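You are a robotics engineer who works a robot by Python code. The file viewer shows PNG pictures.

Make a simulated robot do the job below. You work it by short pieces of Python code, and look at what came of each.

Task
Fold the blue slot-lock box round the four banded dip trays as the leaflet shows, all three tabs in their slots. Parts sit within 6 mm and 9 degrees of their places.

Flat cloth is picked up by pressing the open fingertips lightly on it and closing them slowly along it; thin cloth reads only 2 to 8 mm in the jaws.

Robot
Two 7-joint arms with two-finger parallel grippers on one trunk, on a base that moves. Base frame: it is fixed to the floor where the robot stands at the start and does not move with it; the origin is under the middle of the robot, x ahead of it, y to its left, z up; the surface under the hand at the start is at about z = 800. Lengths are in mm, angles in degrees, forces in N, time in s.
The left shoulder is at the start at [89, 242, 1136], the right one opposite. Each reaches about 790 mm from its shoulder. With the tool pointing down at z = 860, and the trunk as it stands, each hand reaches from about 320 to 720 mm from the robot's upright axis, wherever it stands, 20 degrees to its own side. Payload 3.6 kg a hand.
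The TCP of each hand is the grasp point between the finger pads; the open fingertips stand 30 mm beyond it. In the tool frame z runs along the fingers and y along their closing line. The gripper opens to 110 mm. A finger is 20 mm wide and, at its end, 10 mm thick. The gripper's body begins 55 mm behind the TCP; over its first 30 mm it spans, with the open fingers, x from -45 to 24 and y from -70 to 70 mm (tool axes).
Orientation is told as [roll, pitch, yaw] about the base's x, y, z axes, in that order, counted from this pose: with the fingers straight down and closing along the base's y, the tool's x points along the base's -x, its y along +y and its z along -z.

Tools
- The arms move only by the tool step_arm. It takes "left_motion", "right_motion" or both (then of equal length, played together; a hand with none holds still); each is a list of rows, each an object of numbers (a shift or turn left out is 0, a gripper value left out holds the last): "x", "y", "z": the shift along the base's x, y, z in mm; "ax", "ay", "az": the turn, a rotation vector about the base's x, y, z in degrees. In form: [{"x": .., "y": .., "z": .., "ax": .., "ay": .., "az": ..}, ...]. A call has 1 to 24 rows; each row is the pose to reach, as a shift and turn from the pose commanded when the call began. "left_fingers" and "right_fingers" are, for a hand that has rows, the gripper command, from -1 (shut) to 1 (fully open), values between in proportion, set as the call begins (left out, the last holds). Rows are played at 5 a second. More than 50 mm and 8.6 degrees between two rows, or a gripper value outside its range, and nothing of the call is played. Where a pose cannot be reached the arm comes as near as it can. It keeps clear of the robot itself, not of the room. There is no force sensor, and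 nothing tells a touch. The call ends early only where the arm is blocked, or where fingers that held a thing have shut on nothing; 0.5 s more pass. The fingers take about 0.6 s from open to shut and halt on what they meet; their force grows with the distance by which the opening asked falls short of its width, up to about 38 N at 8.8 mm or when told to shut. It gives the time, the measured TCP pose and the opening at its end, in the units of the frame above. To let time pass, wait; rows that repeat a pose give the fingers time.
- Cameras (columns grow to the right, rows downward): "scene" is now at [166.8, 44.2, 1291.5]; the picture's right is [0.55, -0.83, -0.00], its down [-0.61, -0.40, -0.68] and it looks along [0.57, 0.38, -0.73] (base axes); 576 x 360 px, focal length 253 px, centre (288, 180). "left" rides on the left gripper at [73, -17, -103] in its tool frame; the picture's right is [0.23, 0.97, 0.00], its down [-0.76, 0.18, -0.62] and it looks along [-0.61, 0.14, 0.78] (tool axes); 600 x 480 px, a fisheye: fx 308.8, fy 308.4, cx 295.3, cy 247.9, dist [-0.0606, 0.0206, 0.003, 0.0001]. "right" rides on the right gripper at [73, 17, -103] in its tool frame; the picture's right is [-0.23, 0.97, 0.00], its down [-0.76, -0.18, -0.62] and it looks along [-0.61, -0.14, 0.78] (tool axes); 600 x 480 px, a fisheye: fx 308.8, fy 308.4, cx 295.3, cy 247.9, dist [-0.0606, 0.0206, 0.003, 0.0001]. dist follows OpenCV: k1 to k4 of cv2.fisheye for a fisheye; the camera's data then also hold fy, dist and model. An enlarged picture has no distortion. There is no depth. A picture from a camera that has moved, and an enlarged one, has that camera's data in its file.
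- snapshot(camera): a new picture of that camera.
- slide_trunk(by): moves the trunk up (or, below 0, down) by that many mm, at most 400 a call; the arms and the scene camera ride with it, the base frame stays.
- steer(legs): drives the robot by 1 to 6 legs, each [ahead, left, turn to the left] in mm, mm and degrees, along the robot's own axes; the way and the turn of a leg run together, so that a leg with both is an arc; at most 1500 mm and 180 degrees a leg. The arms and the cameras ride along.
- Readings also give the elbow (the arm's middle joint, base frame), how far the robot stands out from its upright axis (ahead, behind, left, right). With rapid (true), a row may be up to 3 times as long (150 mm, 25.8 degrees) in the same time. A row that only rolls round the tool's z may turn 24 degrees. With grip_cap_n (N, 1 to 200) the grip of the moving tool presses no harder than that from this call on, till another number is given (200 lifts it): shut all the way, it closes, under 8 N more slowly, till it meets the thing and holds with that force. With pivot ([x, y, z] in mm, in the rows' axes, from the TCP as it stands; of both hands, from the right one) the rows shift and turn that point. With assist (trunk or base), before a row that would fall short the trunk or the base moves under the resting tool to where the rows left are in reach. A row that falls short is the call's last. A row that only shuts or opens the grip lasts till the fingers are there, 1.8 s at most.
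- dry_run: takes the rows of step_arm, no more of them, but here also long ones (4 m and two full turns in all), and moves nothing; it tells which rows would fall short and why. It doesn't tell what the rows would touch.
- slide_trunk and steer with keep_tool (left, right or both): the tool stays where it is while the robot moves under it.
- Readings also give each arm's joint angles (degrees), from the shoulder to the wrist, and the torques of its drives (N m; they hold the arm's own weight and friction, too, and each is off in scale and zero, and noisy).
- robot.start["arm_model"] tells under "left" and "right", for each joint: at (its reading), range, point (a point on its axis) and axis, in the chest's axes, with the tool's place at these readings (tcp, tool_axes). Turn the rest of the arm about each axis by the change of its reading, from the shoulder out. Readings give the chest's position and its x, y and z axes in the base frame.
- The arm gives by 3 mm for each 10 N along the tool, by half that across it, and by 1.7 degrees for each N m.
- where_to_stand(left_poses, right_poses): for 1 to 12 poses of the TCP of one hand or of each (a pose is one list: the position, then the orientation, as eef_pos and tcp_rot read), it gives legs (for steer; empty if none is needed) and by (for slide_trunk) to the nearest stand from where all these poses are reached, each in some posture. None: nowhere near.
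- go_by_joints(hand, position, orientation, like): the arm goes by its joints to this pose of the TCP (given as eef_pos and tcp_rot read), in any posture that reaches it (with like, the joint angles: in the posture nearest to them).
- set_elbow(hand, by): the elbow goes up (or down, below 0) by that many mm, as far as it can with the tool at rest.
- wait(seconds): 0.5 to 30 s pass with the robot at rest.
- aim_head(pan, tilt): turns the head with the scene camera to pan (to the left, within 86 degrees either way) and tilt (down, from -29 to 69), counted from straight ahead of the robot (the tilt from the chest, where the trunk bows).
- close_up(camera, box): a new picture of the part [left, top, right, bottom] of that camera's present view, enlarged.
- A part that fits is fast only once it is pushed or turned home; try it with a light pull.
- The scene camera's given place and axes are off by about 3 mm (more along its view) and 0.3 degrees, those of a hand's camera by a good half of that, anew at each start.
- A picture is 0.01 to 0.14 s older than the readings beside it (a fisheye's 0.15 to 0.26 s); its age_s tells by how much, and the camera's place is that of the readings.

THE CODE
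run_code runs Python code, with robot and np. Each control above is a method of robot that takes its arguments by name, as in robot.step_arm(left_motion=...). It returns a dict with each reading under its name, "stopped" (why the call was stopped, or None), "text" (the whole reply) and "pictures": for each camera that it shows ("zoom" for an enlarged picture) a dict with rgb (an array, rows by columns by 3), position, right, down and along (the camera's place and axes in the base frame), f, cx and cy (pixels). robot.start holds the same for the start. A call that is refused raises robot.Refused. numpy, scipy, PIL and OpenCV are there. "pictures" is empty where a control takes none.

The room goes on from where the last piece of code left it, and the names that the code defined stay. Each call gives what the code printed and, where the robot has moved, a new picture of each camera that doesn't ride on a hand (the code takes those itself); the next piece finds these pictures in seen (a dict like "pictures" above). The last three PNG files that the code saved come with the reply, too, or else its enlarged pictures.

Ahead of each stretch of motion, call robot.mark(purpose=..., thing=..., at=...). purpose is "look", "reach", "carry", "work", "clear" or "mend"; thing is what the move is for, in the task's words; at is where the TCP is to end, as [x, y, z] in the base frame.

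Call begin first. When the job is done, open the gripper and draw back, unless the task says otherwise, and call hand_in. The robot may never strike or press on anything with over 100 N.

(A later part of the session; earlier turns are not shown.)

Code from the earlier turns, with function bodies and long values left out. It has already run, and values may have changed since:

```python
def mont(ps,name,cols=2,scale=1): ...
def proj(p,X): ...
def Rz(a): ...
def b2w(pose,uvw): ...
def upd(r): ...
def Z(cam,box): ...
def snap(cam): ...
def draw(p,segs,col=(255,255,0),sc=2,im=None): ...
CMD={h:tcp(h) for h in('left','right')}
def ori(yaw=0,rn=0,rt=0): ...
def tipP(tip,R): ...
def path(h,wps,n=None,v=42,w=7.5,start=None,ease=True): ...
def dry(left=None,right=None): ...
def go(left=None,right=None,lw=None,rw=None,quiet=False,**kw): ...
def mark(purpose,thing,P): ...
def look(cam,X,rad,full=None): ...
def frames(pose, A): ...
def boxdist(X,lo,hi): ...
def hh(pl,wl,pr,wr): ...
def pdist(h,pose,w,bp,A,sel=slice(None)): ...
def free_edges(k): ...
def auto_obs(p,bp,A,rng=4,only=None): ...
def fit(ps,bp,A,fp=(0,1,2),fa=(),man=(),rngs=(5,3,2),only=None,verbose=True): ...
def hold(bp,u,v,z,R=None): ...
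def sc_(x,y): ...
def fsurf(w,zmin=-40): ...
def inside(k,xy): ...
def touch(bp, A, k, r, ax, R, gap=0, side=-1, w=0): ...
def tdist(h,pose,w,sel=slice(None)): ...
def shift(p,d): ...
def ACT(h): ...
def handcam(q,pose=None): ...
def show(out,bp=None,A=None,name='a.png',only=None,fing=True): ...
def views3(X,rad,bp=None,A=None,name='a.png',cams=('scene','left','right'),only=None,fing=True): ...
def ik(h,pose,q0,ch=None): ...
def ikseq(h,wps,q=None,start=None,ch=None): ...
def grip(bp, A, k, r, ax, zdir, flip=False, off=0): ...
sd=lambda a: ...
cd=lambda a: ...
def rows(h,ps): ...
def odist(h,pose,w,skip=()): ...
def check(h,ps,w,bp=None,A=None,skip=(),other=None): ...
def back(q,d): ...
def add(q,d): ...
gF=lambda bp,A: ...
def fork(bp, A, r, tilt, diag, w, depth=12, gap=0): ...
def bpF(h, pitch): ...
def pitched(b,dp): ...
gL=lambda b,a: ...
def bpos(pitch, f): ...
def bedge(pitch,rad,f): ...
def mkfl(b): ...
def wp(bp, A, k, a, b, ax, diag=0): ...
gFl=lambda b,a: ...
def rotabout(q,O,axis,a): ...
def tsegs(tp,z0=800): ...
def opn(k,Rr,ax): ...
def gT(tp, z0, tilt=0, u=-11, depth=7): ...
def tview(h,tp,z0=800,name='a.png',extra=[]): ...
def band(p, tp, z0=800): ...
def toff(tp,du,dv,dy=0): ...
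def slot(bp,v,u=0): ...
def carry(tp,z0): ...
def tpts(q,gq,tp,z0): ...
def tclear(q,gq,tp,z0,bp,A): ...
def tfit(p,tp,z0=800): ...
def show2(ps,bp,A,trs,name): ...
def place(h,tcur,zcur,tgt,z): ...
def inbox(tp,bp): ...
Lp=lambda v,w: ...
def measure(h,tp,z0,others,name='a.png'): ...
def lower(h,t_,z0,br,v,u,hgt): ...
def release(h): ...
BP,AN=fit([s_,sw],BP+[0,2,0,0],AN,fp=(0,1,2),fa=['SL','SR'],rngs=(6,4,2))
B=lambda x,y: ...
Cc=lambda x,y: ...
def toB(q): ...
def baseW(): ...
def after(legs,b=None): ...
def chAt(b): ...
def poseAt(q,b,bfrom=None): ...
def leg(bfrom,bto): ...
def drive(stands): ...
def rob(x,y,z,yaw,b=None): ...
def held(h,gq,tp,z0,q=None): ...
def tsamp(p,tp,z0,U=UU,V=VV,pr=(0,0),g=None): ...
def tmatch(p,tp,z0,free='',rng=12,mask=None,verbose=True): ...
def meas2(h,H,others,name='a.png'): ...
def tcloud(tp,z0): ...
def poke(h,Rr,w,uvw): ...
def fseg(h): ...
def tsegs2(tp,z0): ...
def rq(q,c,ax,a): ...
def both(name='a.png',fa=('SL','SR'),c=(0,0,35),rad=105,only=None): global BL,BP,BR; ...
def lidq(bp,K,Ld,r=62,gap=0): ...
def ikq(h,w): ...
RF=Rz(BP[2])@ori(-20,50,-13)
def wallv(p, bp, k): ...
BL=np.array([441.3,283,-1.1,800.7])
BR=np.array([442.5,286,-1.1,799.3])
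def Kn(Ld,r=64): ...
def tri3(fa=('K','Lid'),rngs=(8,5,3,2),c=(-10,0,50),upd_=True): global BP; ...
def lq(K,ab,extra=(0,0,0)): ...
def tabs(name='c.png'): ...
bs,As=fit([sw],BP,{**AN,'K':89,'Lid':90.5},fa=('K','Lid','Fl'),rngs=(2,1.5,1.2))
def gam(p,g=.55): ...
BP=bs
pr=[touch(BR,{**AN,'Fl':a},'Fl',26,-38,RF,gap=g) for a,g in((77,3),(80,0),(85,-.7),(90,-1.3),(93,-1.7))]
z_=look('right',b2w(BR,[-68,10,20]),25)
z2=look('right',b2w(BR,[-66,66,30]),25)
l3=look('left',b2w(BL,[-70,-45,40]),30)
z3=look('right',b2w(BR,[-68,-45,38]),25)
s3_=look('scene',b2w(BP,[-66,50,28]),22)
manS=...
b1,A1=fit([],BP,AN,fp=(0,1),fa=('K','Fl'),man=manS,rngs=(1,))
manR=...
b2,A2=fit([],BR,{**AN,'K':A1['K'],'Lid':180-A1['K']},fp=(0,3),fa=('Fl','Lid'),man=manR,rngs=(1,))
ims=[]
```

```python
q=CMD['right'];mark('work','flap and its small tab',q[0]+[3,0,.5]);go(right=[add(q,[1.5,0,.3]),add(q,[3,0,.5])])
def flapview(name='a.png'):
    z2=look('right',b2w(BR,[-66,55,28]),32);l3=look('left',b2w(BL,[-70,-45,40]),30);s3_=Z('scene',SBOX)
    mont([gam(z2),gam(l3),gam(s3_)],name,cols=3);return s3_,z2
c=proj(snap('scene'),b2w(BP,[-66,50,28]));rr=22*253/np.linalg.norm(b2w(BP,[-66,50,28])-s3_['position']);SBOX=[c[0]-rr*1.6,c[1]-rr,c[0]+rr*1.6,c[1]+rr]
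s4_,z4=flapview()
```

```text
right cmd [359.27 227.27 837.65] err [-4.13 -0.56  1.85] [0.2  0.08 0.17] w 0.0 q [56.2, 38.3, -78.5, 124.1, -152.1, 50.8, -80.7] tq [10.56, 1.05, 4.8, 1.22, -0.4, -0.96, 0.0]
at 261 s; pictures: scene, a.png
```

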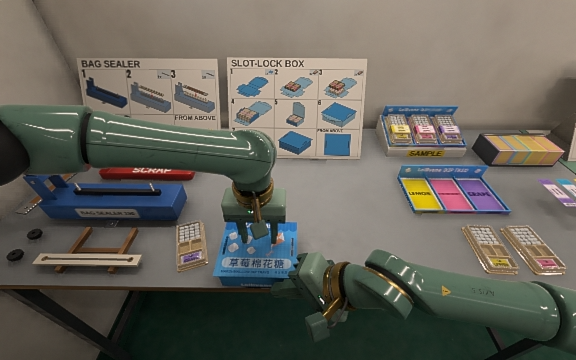

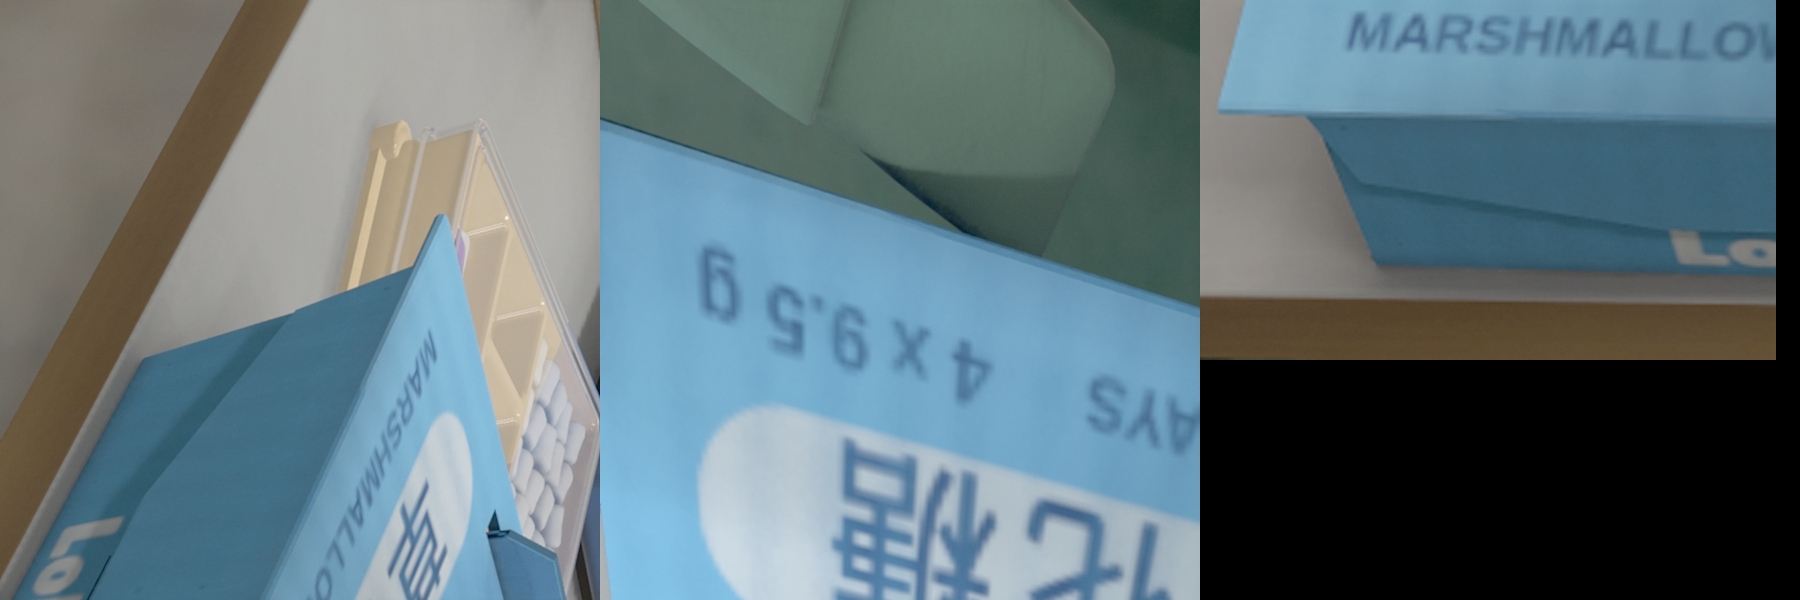

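```python
za_=look('right',b2w(BR,[-66,12,18]),16)
q=CMD['right'];mark('clear','flap and its small tab',q[0]+[-16,-4,0]);go(right=[add(q,[-4,0,0]),add(q,[-11,-1,0]),add(q,[-16,-4,0])])
zb_=look('right',b2w(BR,[-66,5,18]),24);s5_,z5=flapview();mont([gam(za_),gam(zb_),gam(s4_),gam(s5_)],'b.png',cols=2,scale=1.2)
```

```text
right cmd [343.27 223.27 837.65] err [-2.07 -1.1   0.75] [ 0.03 -0.06 -0.02] w 0.0 q [54.4, 39.5, -78.5, 127.1, -155.8, 52.2, -79.1] tq [8.62, 0.06, 4.14, 2.62, 0.12, -1.08, -0.05]
at 262 s; pictures: scene, a.png, b.png
```

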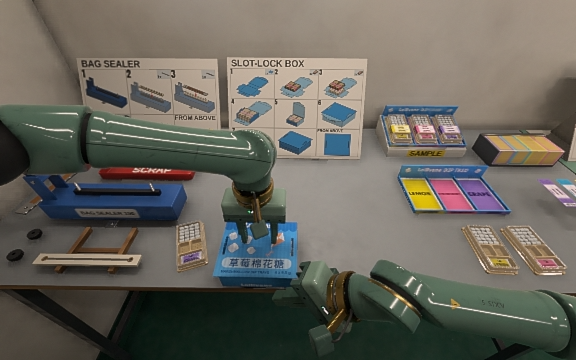

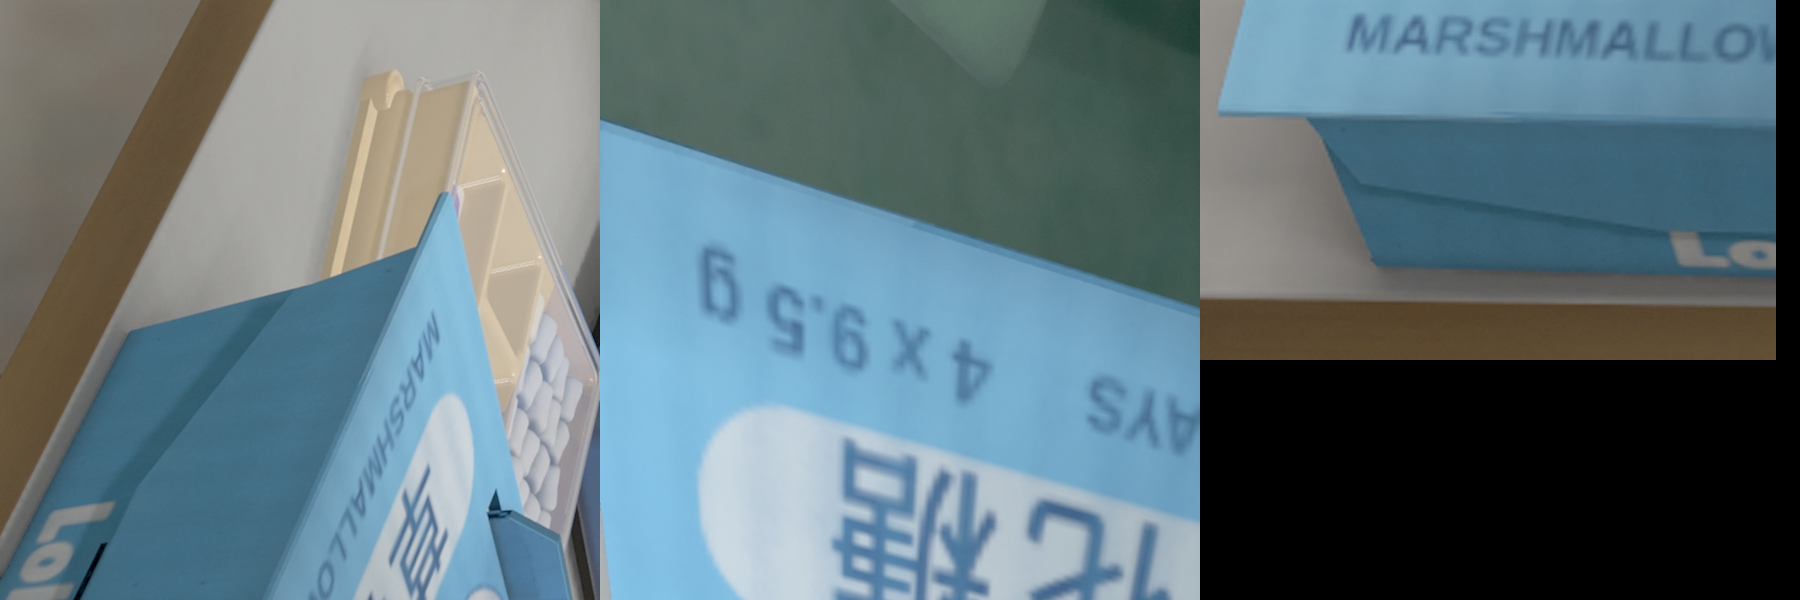

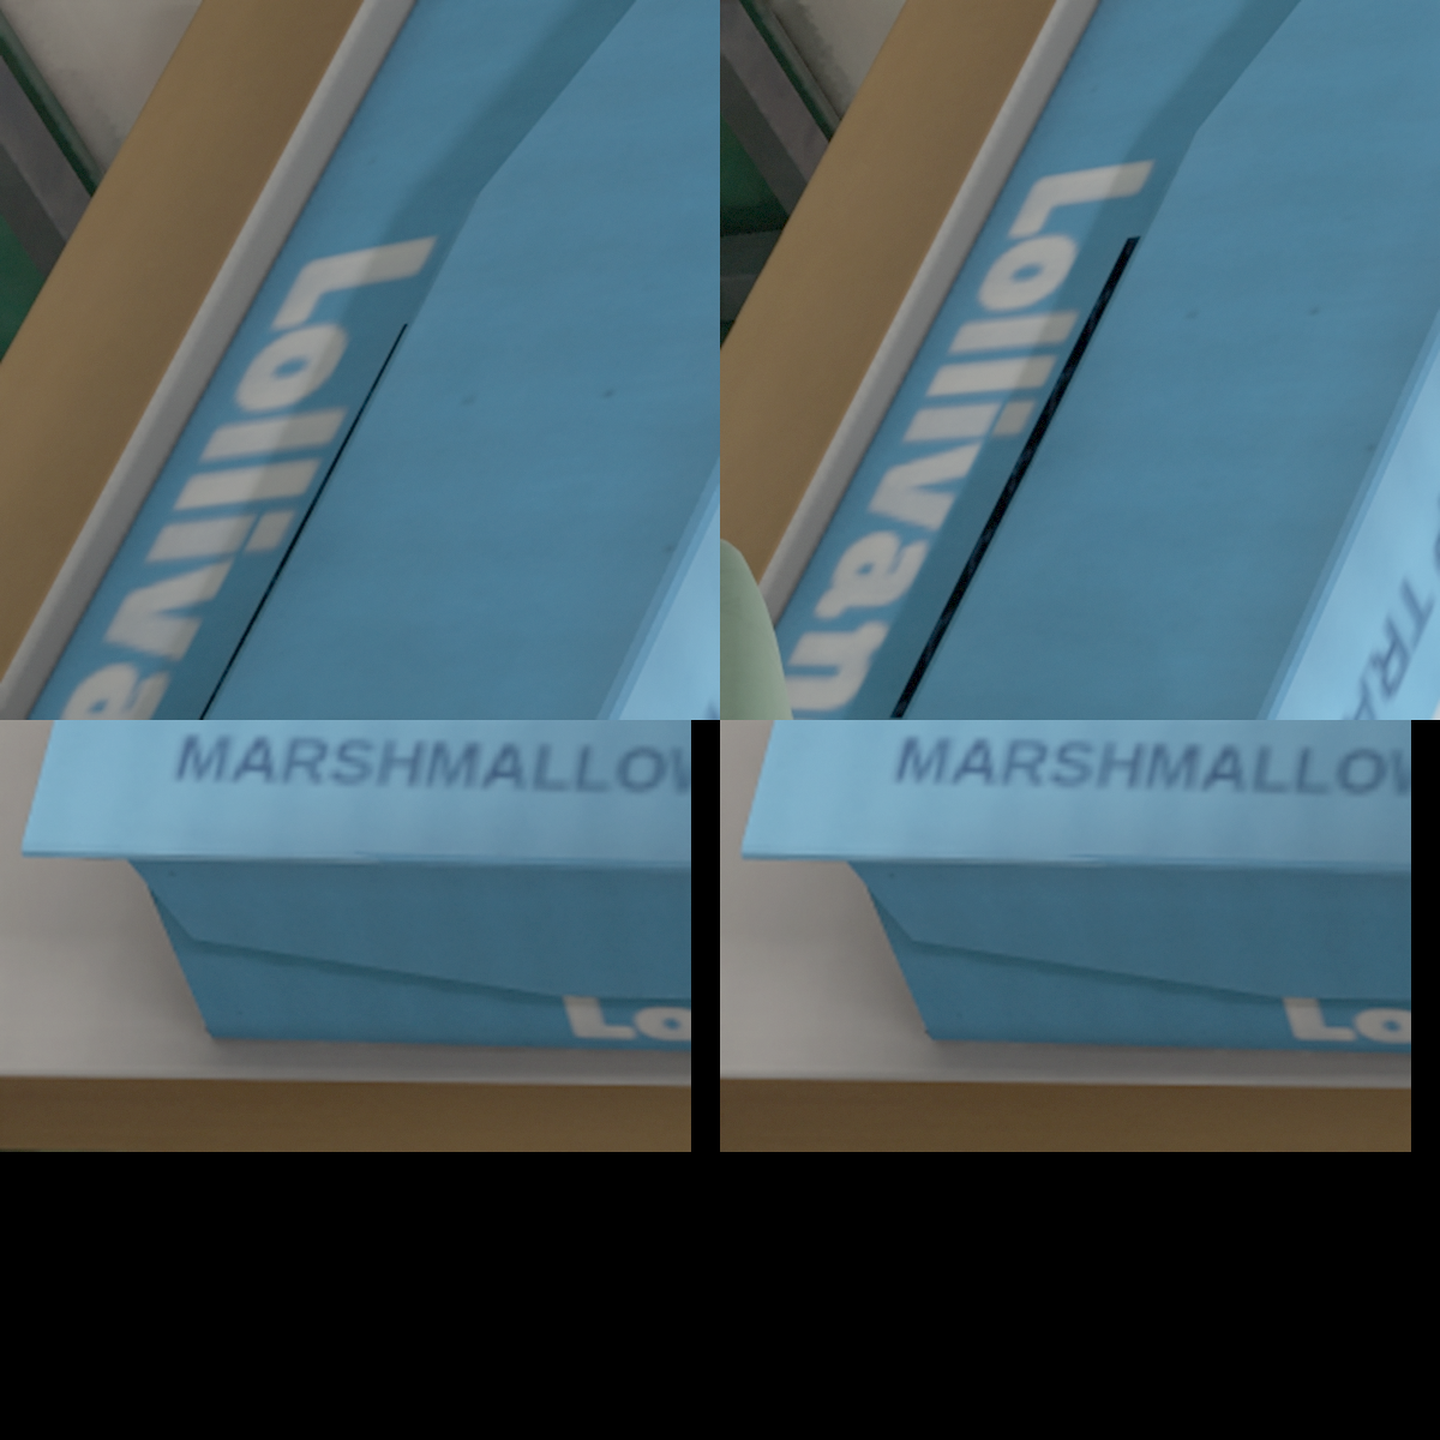

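```python
q=CMD['left'];mark('clear','lid of the box',q[0]+[0,0,30]);go(left=[add(q,[0,0,2]),add(q,[0,0,7]),add(q,[0,0,18]),add(q,[0,0,30])])
AN.update(Fl=91,F=87.5,K=90,Lid=90);BP=np.array([445,285.3,-.95,800.75])
sw,l_,r_=tri3(fa=('K','Lid','Fl'),rngs=(3,2,1.5),upd_=False)
zb_=look('right',b2w(BR,[-66,5,18]),24);s6_,z6=flapview();mont([gam(zb_),gam(z6),gam(s5_),gam(s6_)],'b.png',cols=2,scale=1.2);tabs();mont([sw],'a.png',cols=1,scale=2)
```

```text
left cmd [455.79 282.71 905.92] err [-0.71 -0.09 -2.02] [-0.  -0.1  0. ] w 49.7 q [110.2, 19.9, -109.1, 96.4, 122.3, -87.0, 97.7] tq [16.05, -0.67, 6.58, -1.72, -0.06, -0.09, -0.08]
fit [445.42 285.32  -0.93 800.75] {'F': 87.5, 'K': 90.9, 'Lid': 89.2, 'SR': 91.0, 'SL': 90.6, 'Fl': 86.5, 'T': 88} n {'F': 3, 'Lid': 23, 'Fl': 1, 'SR': 1} rms 0.08
at 263 s; pictures: scene, b.png, c.png, a.png
```

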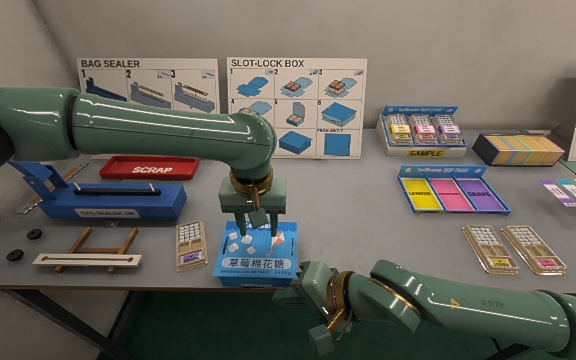

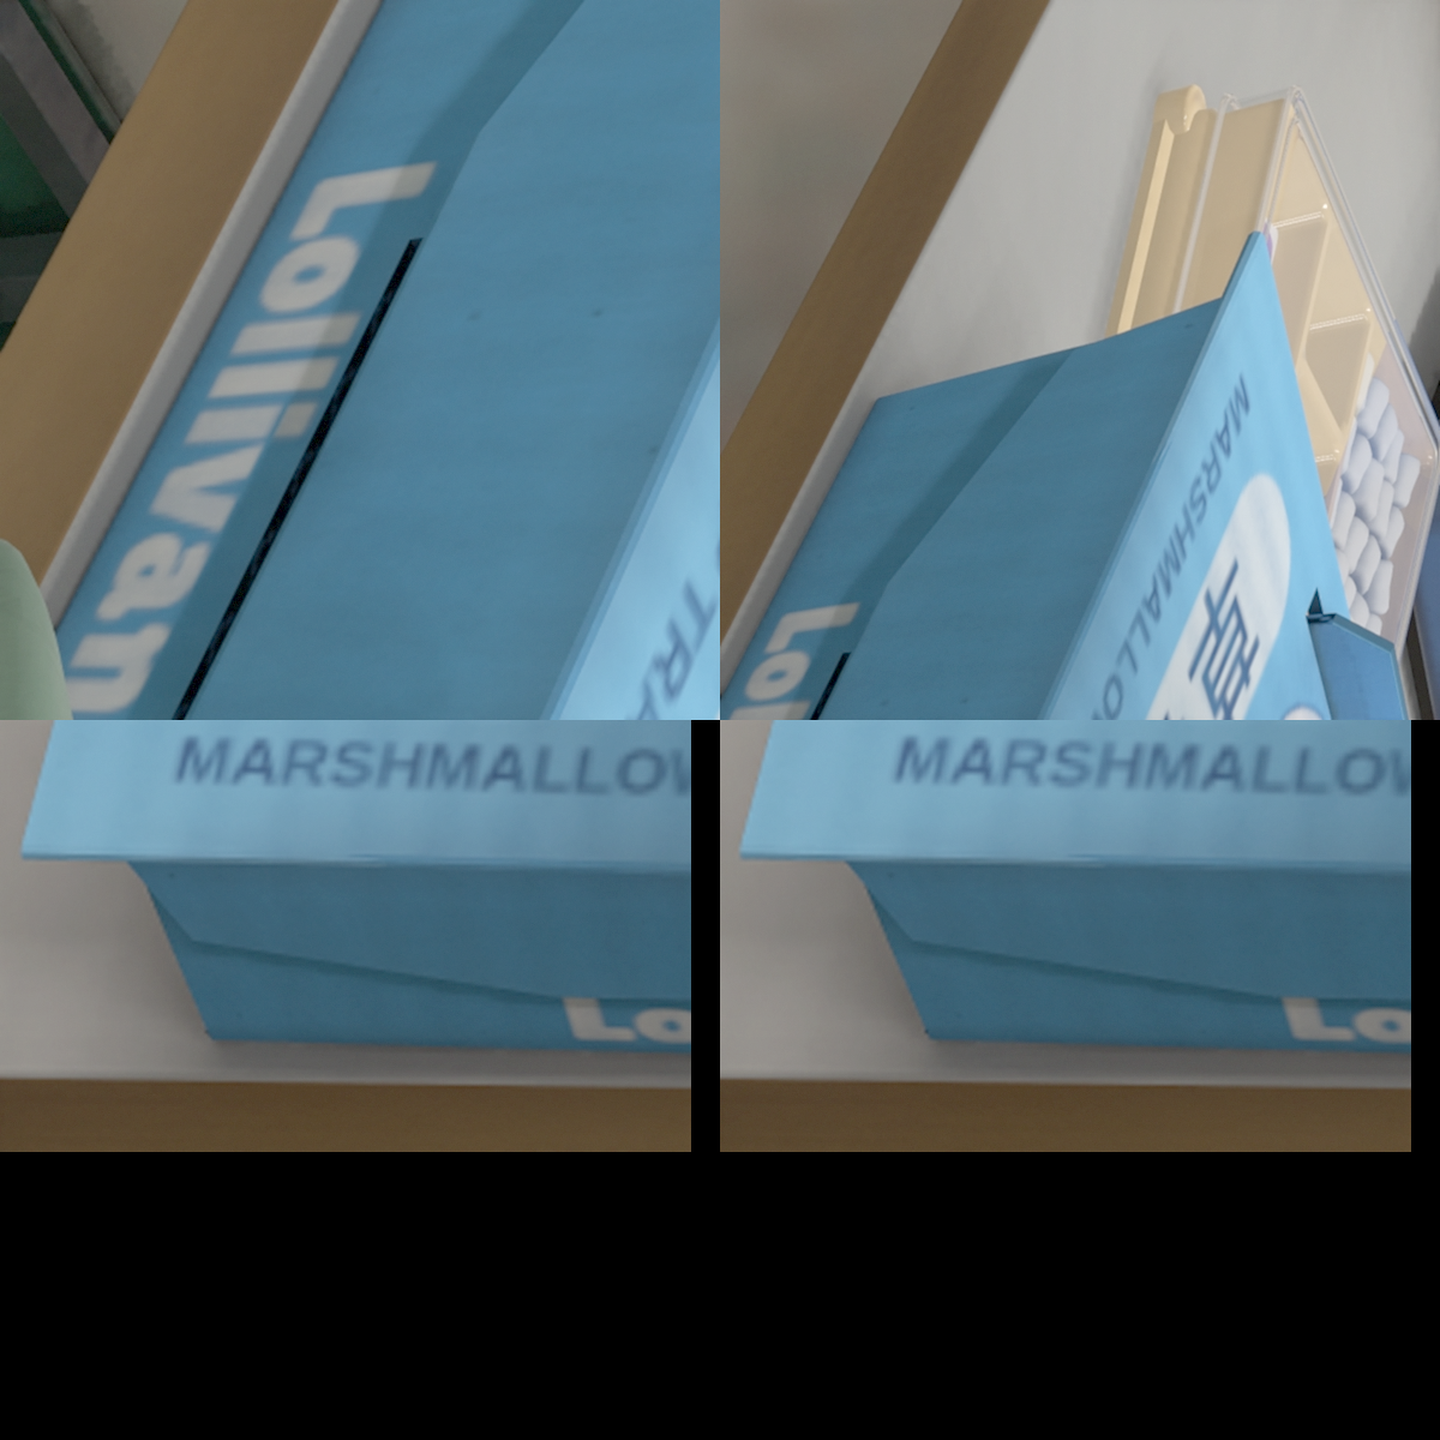

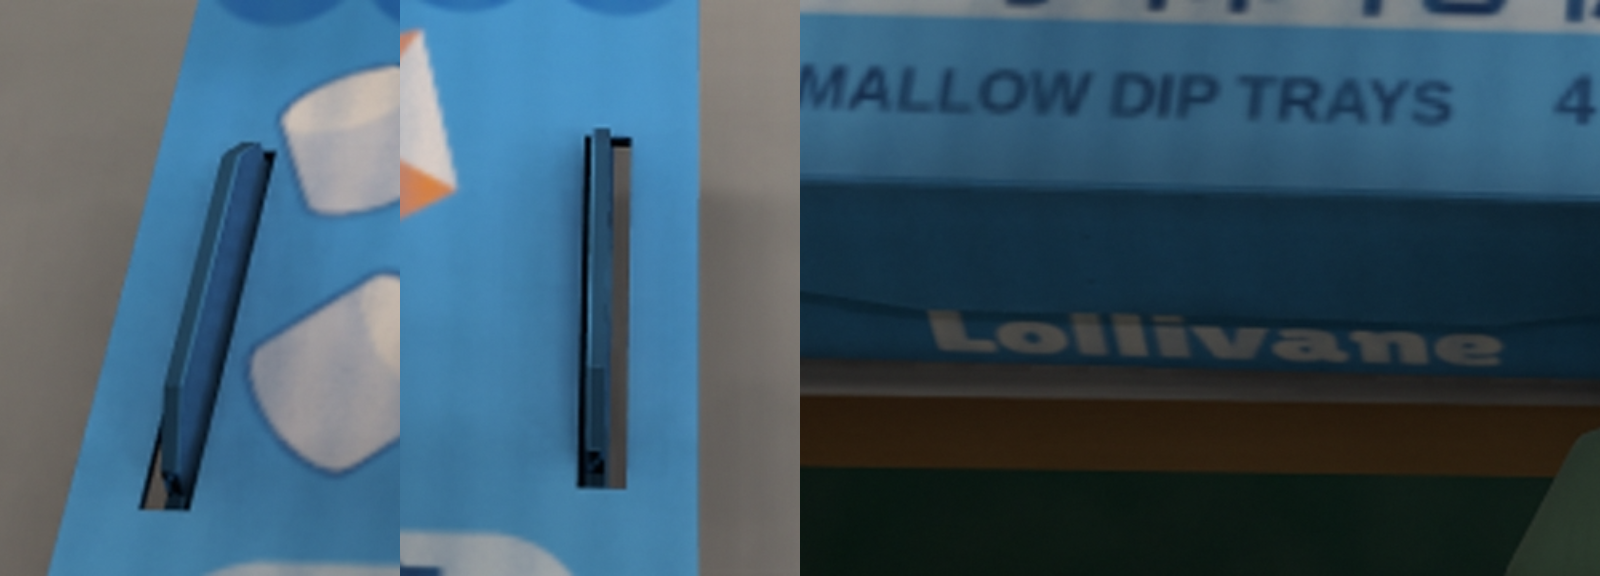

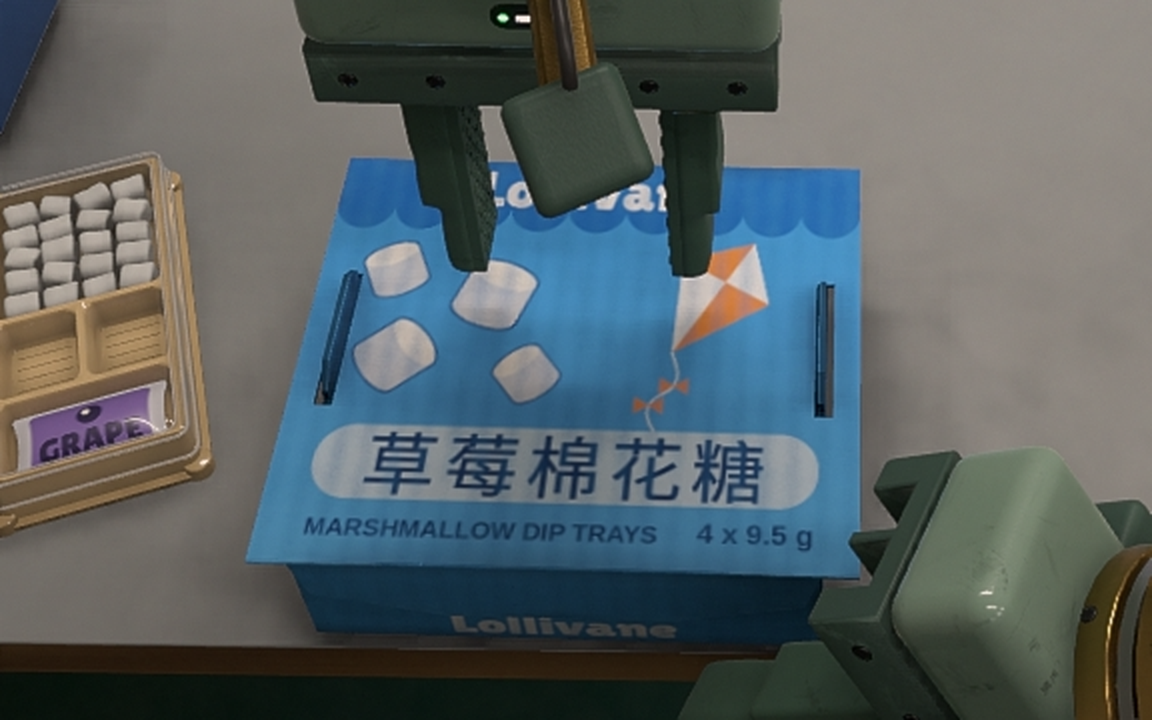

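```python
qr=CMD['right'];el=tipP([430,440,965],ori(-10));er=tipP([400,80,950],ori(-10))
pl=path('left',[add(CMD['left'],[-3,25,40]),el],n=12);pr=path('right',[(qr[0]+[-5,-50,50],Rz(-1)@ori(-17,38,-9)),er],n=12)
print(dry(left=pl,right=pr));check('right',pr[4:],110,BR,AN)
mark('clear','slot-lock box',el[0]);go(left=pl[:5],right=pr[:5],lw=110,quiet=True);go(left=pl[5:],right=pr[5:],rw=110)
upd(robot.wait(seconds=2))
sw=look('scene',b2w(BP,[-10,0,40]),105);fit([sw],BP,AN,fa=('K','Lid'),rngs=(3,2,1.5));mont([sw],'a.png',cols=1,scale=2)
mont([gam(look('left',b2w(BL,[0,0,25]),110),.8),gam(look('right',b2w(BR,[0,0,25]),110),.8)],'b.png',scale=1.4);tabs()
```

```text
every row is in reach
0 [345. 161. 889.] tab 68.8 ('grape', 217) [('Lid', 70.3), ('Fl', 71.8), ('F', 72.4)]
1 [350. 145. 901.] tab 81.3 ('grape', 231) [('Lid', 80.4), ('Fl', 83.2), ('F', 83.8)]
2 [356. 130. 913.] tab 94.5 ('grape', 243) [('Lid', 90.6), ('Fl', 94.1), ('F', 94.7)]
3 [364. 116. 924.] tab 108.2 ('grape', 255) [('Lid', 99.6), ('Fl', 103.1), ('SR', 103.3)]
4 [373. 103. 933.] tab 122.1 ('disp', 265) [('Lid', 107.5), ('SR', 109.4), ('Fl', 112.0)]
5 [385.  91. 942.] tab 136.0 ('disp', 255) [('Lid', 114.7), ('SR', 115.3), ('F', 120.8)]
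6 [395.  83. 948.] tab 145.7 ('disp', 248) [('Lid', 119.3), ('SR', 119.4), ('F', 127.1)]
7 [400.  80. 950.] tab 150.0 ('disp', 244) [('SR', 121.1), ('Lid', 121.2), ('F', 130.0)]
left cmd [430. 440. 995.] err [ 0.45  1.76 -1.1 ] [ 0.1  -0.02  0.3 ] w 109.9 q [122.2, 48.6, -107.6, 111.8, 133.4, -100.8, 81.1] tq [13.6, -2.04, 6.91, -1.6, -0.16, 0.04, -0.08]
right cmd [400.  80. 980.] err [-0.77 -0.92  0.4 ] [-0.05  0.31 -0.2 ] w 109.5 q [107.7, 39.0, -91.2, 117.1, -119.3, 109.9, -126.7] tq [12.74, -0.2, 5.5, -0.43, 0.07, -0.13, 0.07]
fit [445.21 285.2   -0.85 800.75] {'F': 87.5, 'K': 90.9, 'Lid': 89.0, 'SR': 91.0, 'SL': 90.6, 'Fl': 91, 'T': 88} n {'F': 6, 'Lid': 26, 'Fl': 1, 'SR': 1} rms 0.11
at 269 s; pictures: scene, a.png, b.png, c.png
```

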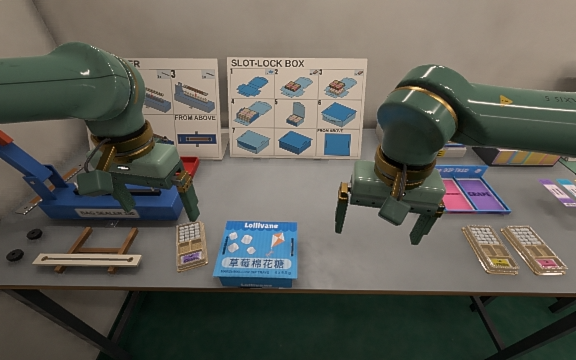

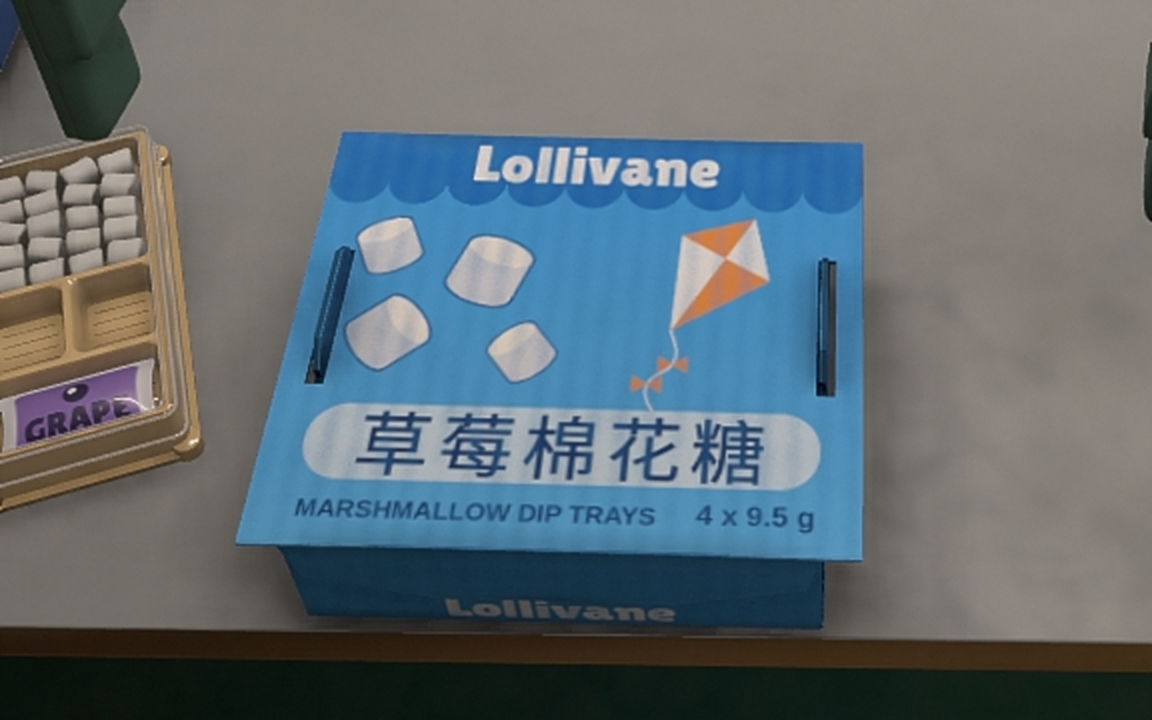

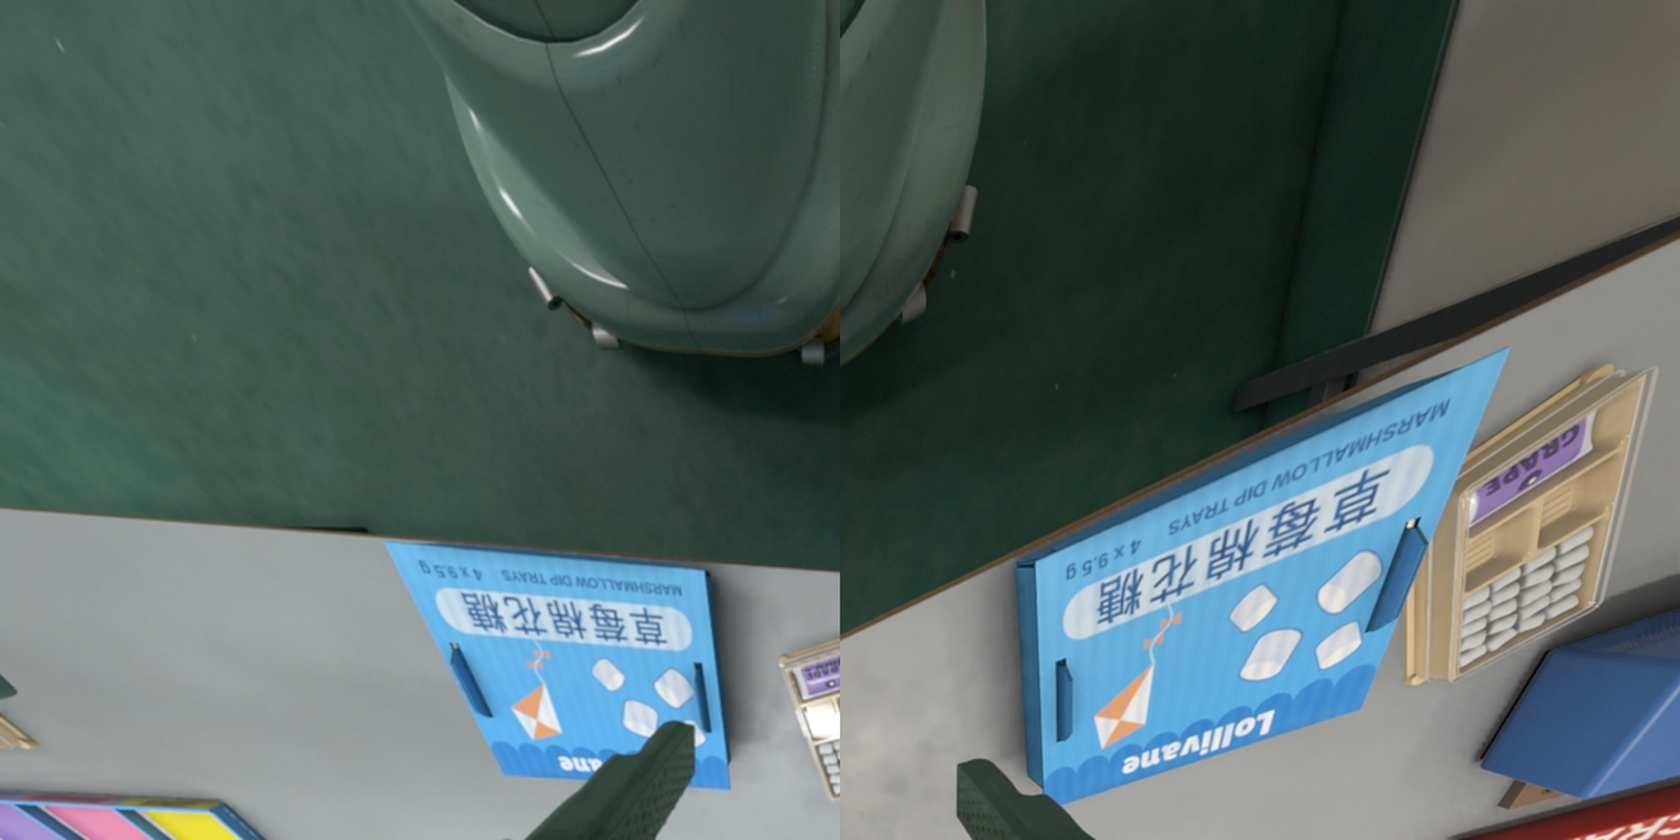

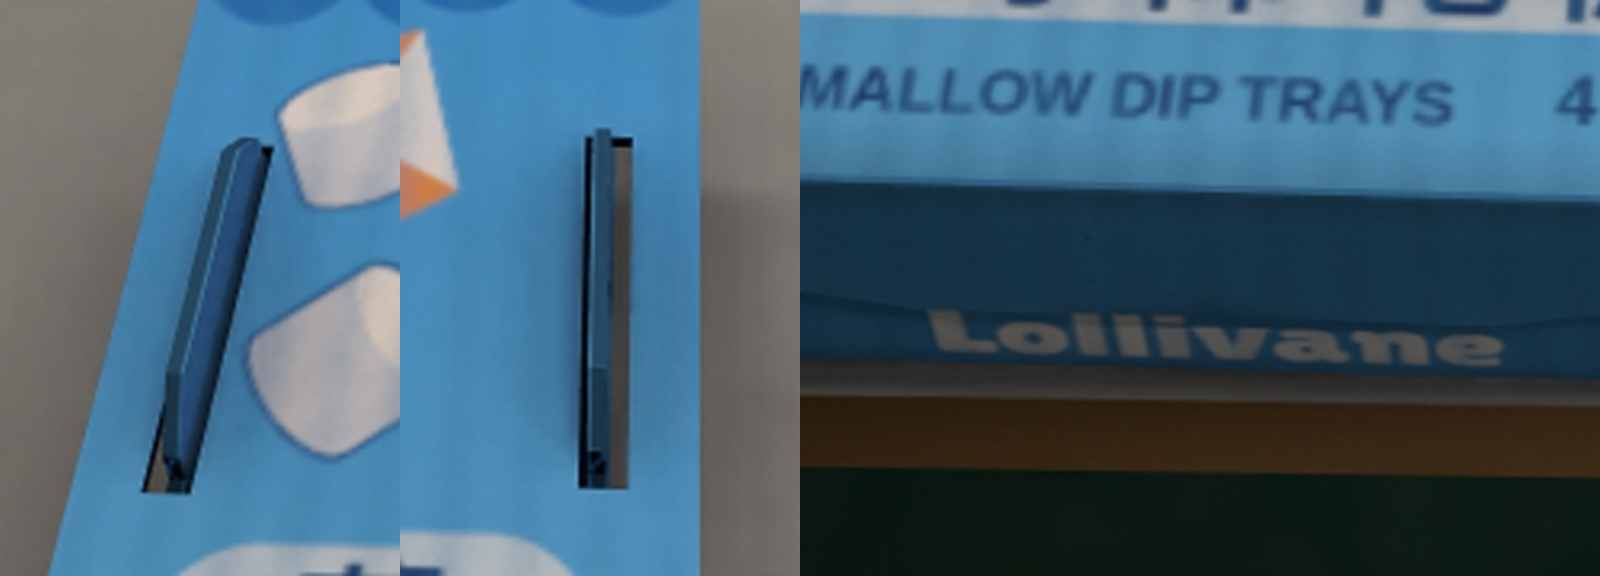

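```python
a=Z('scene',[228,58,372,160]);b=Z('scene',[232,120,320,160]);mont([a,b],'a.png',scale=1.6)
```

```text
at 269 s; pictures: a.png
```

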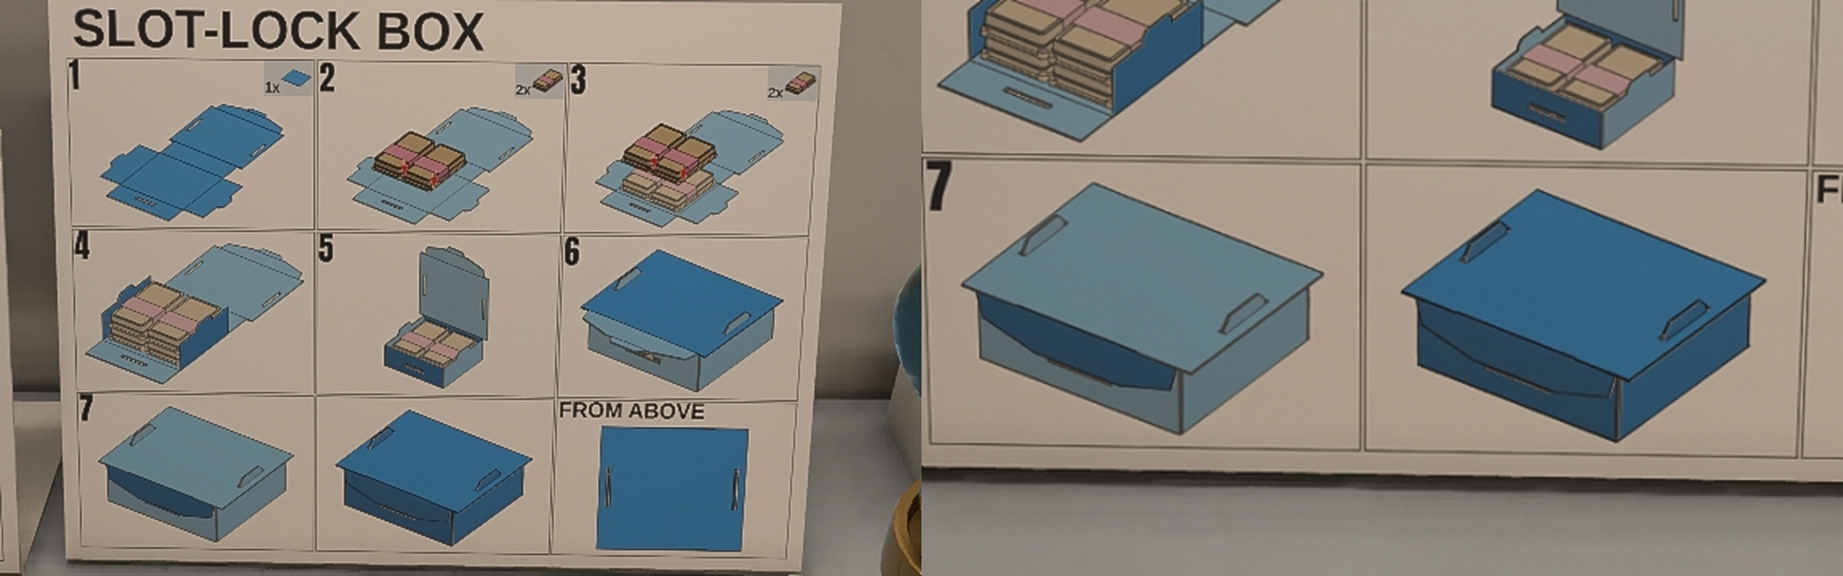

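Request:
hand_in()

```text
Handed in.
```

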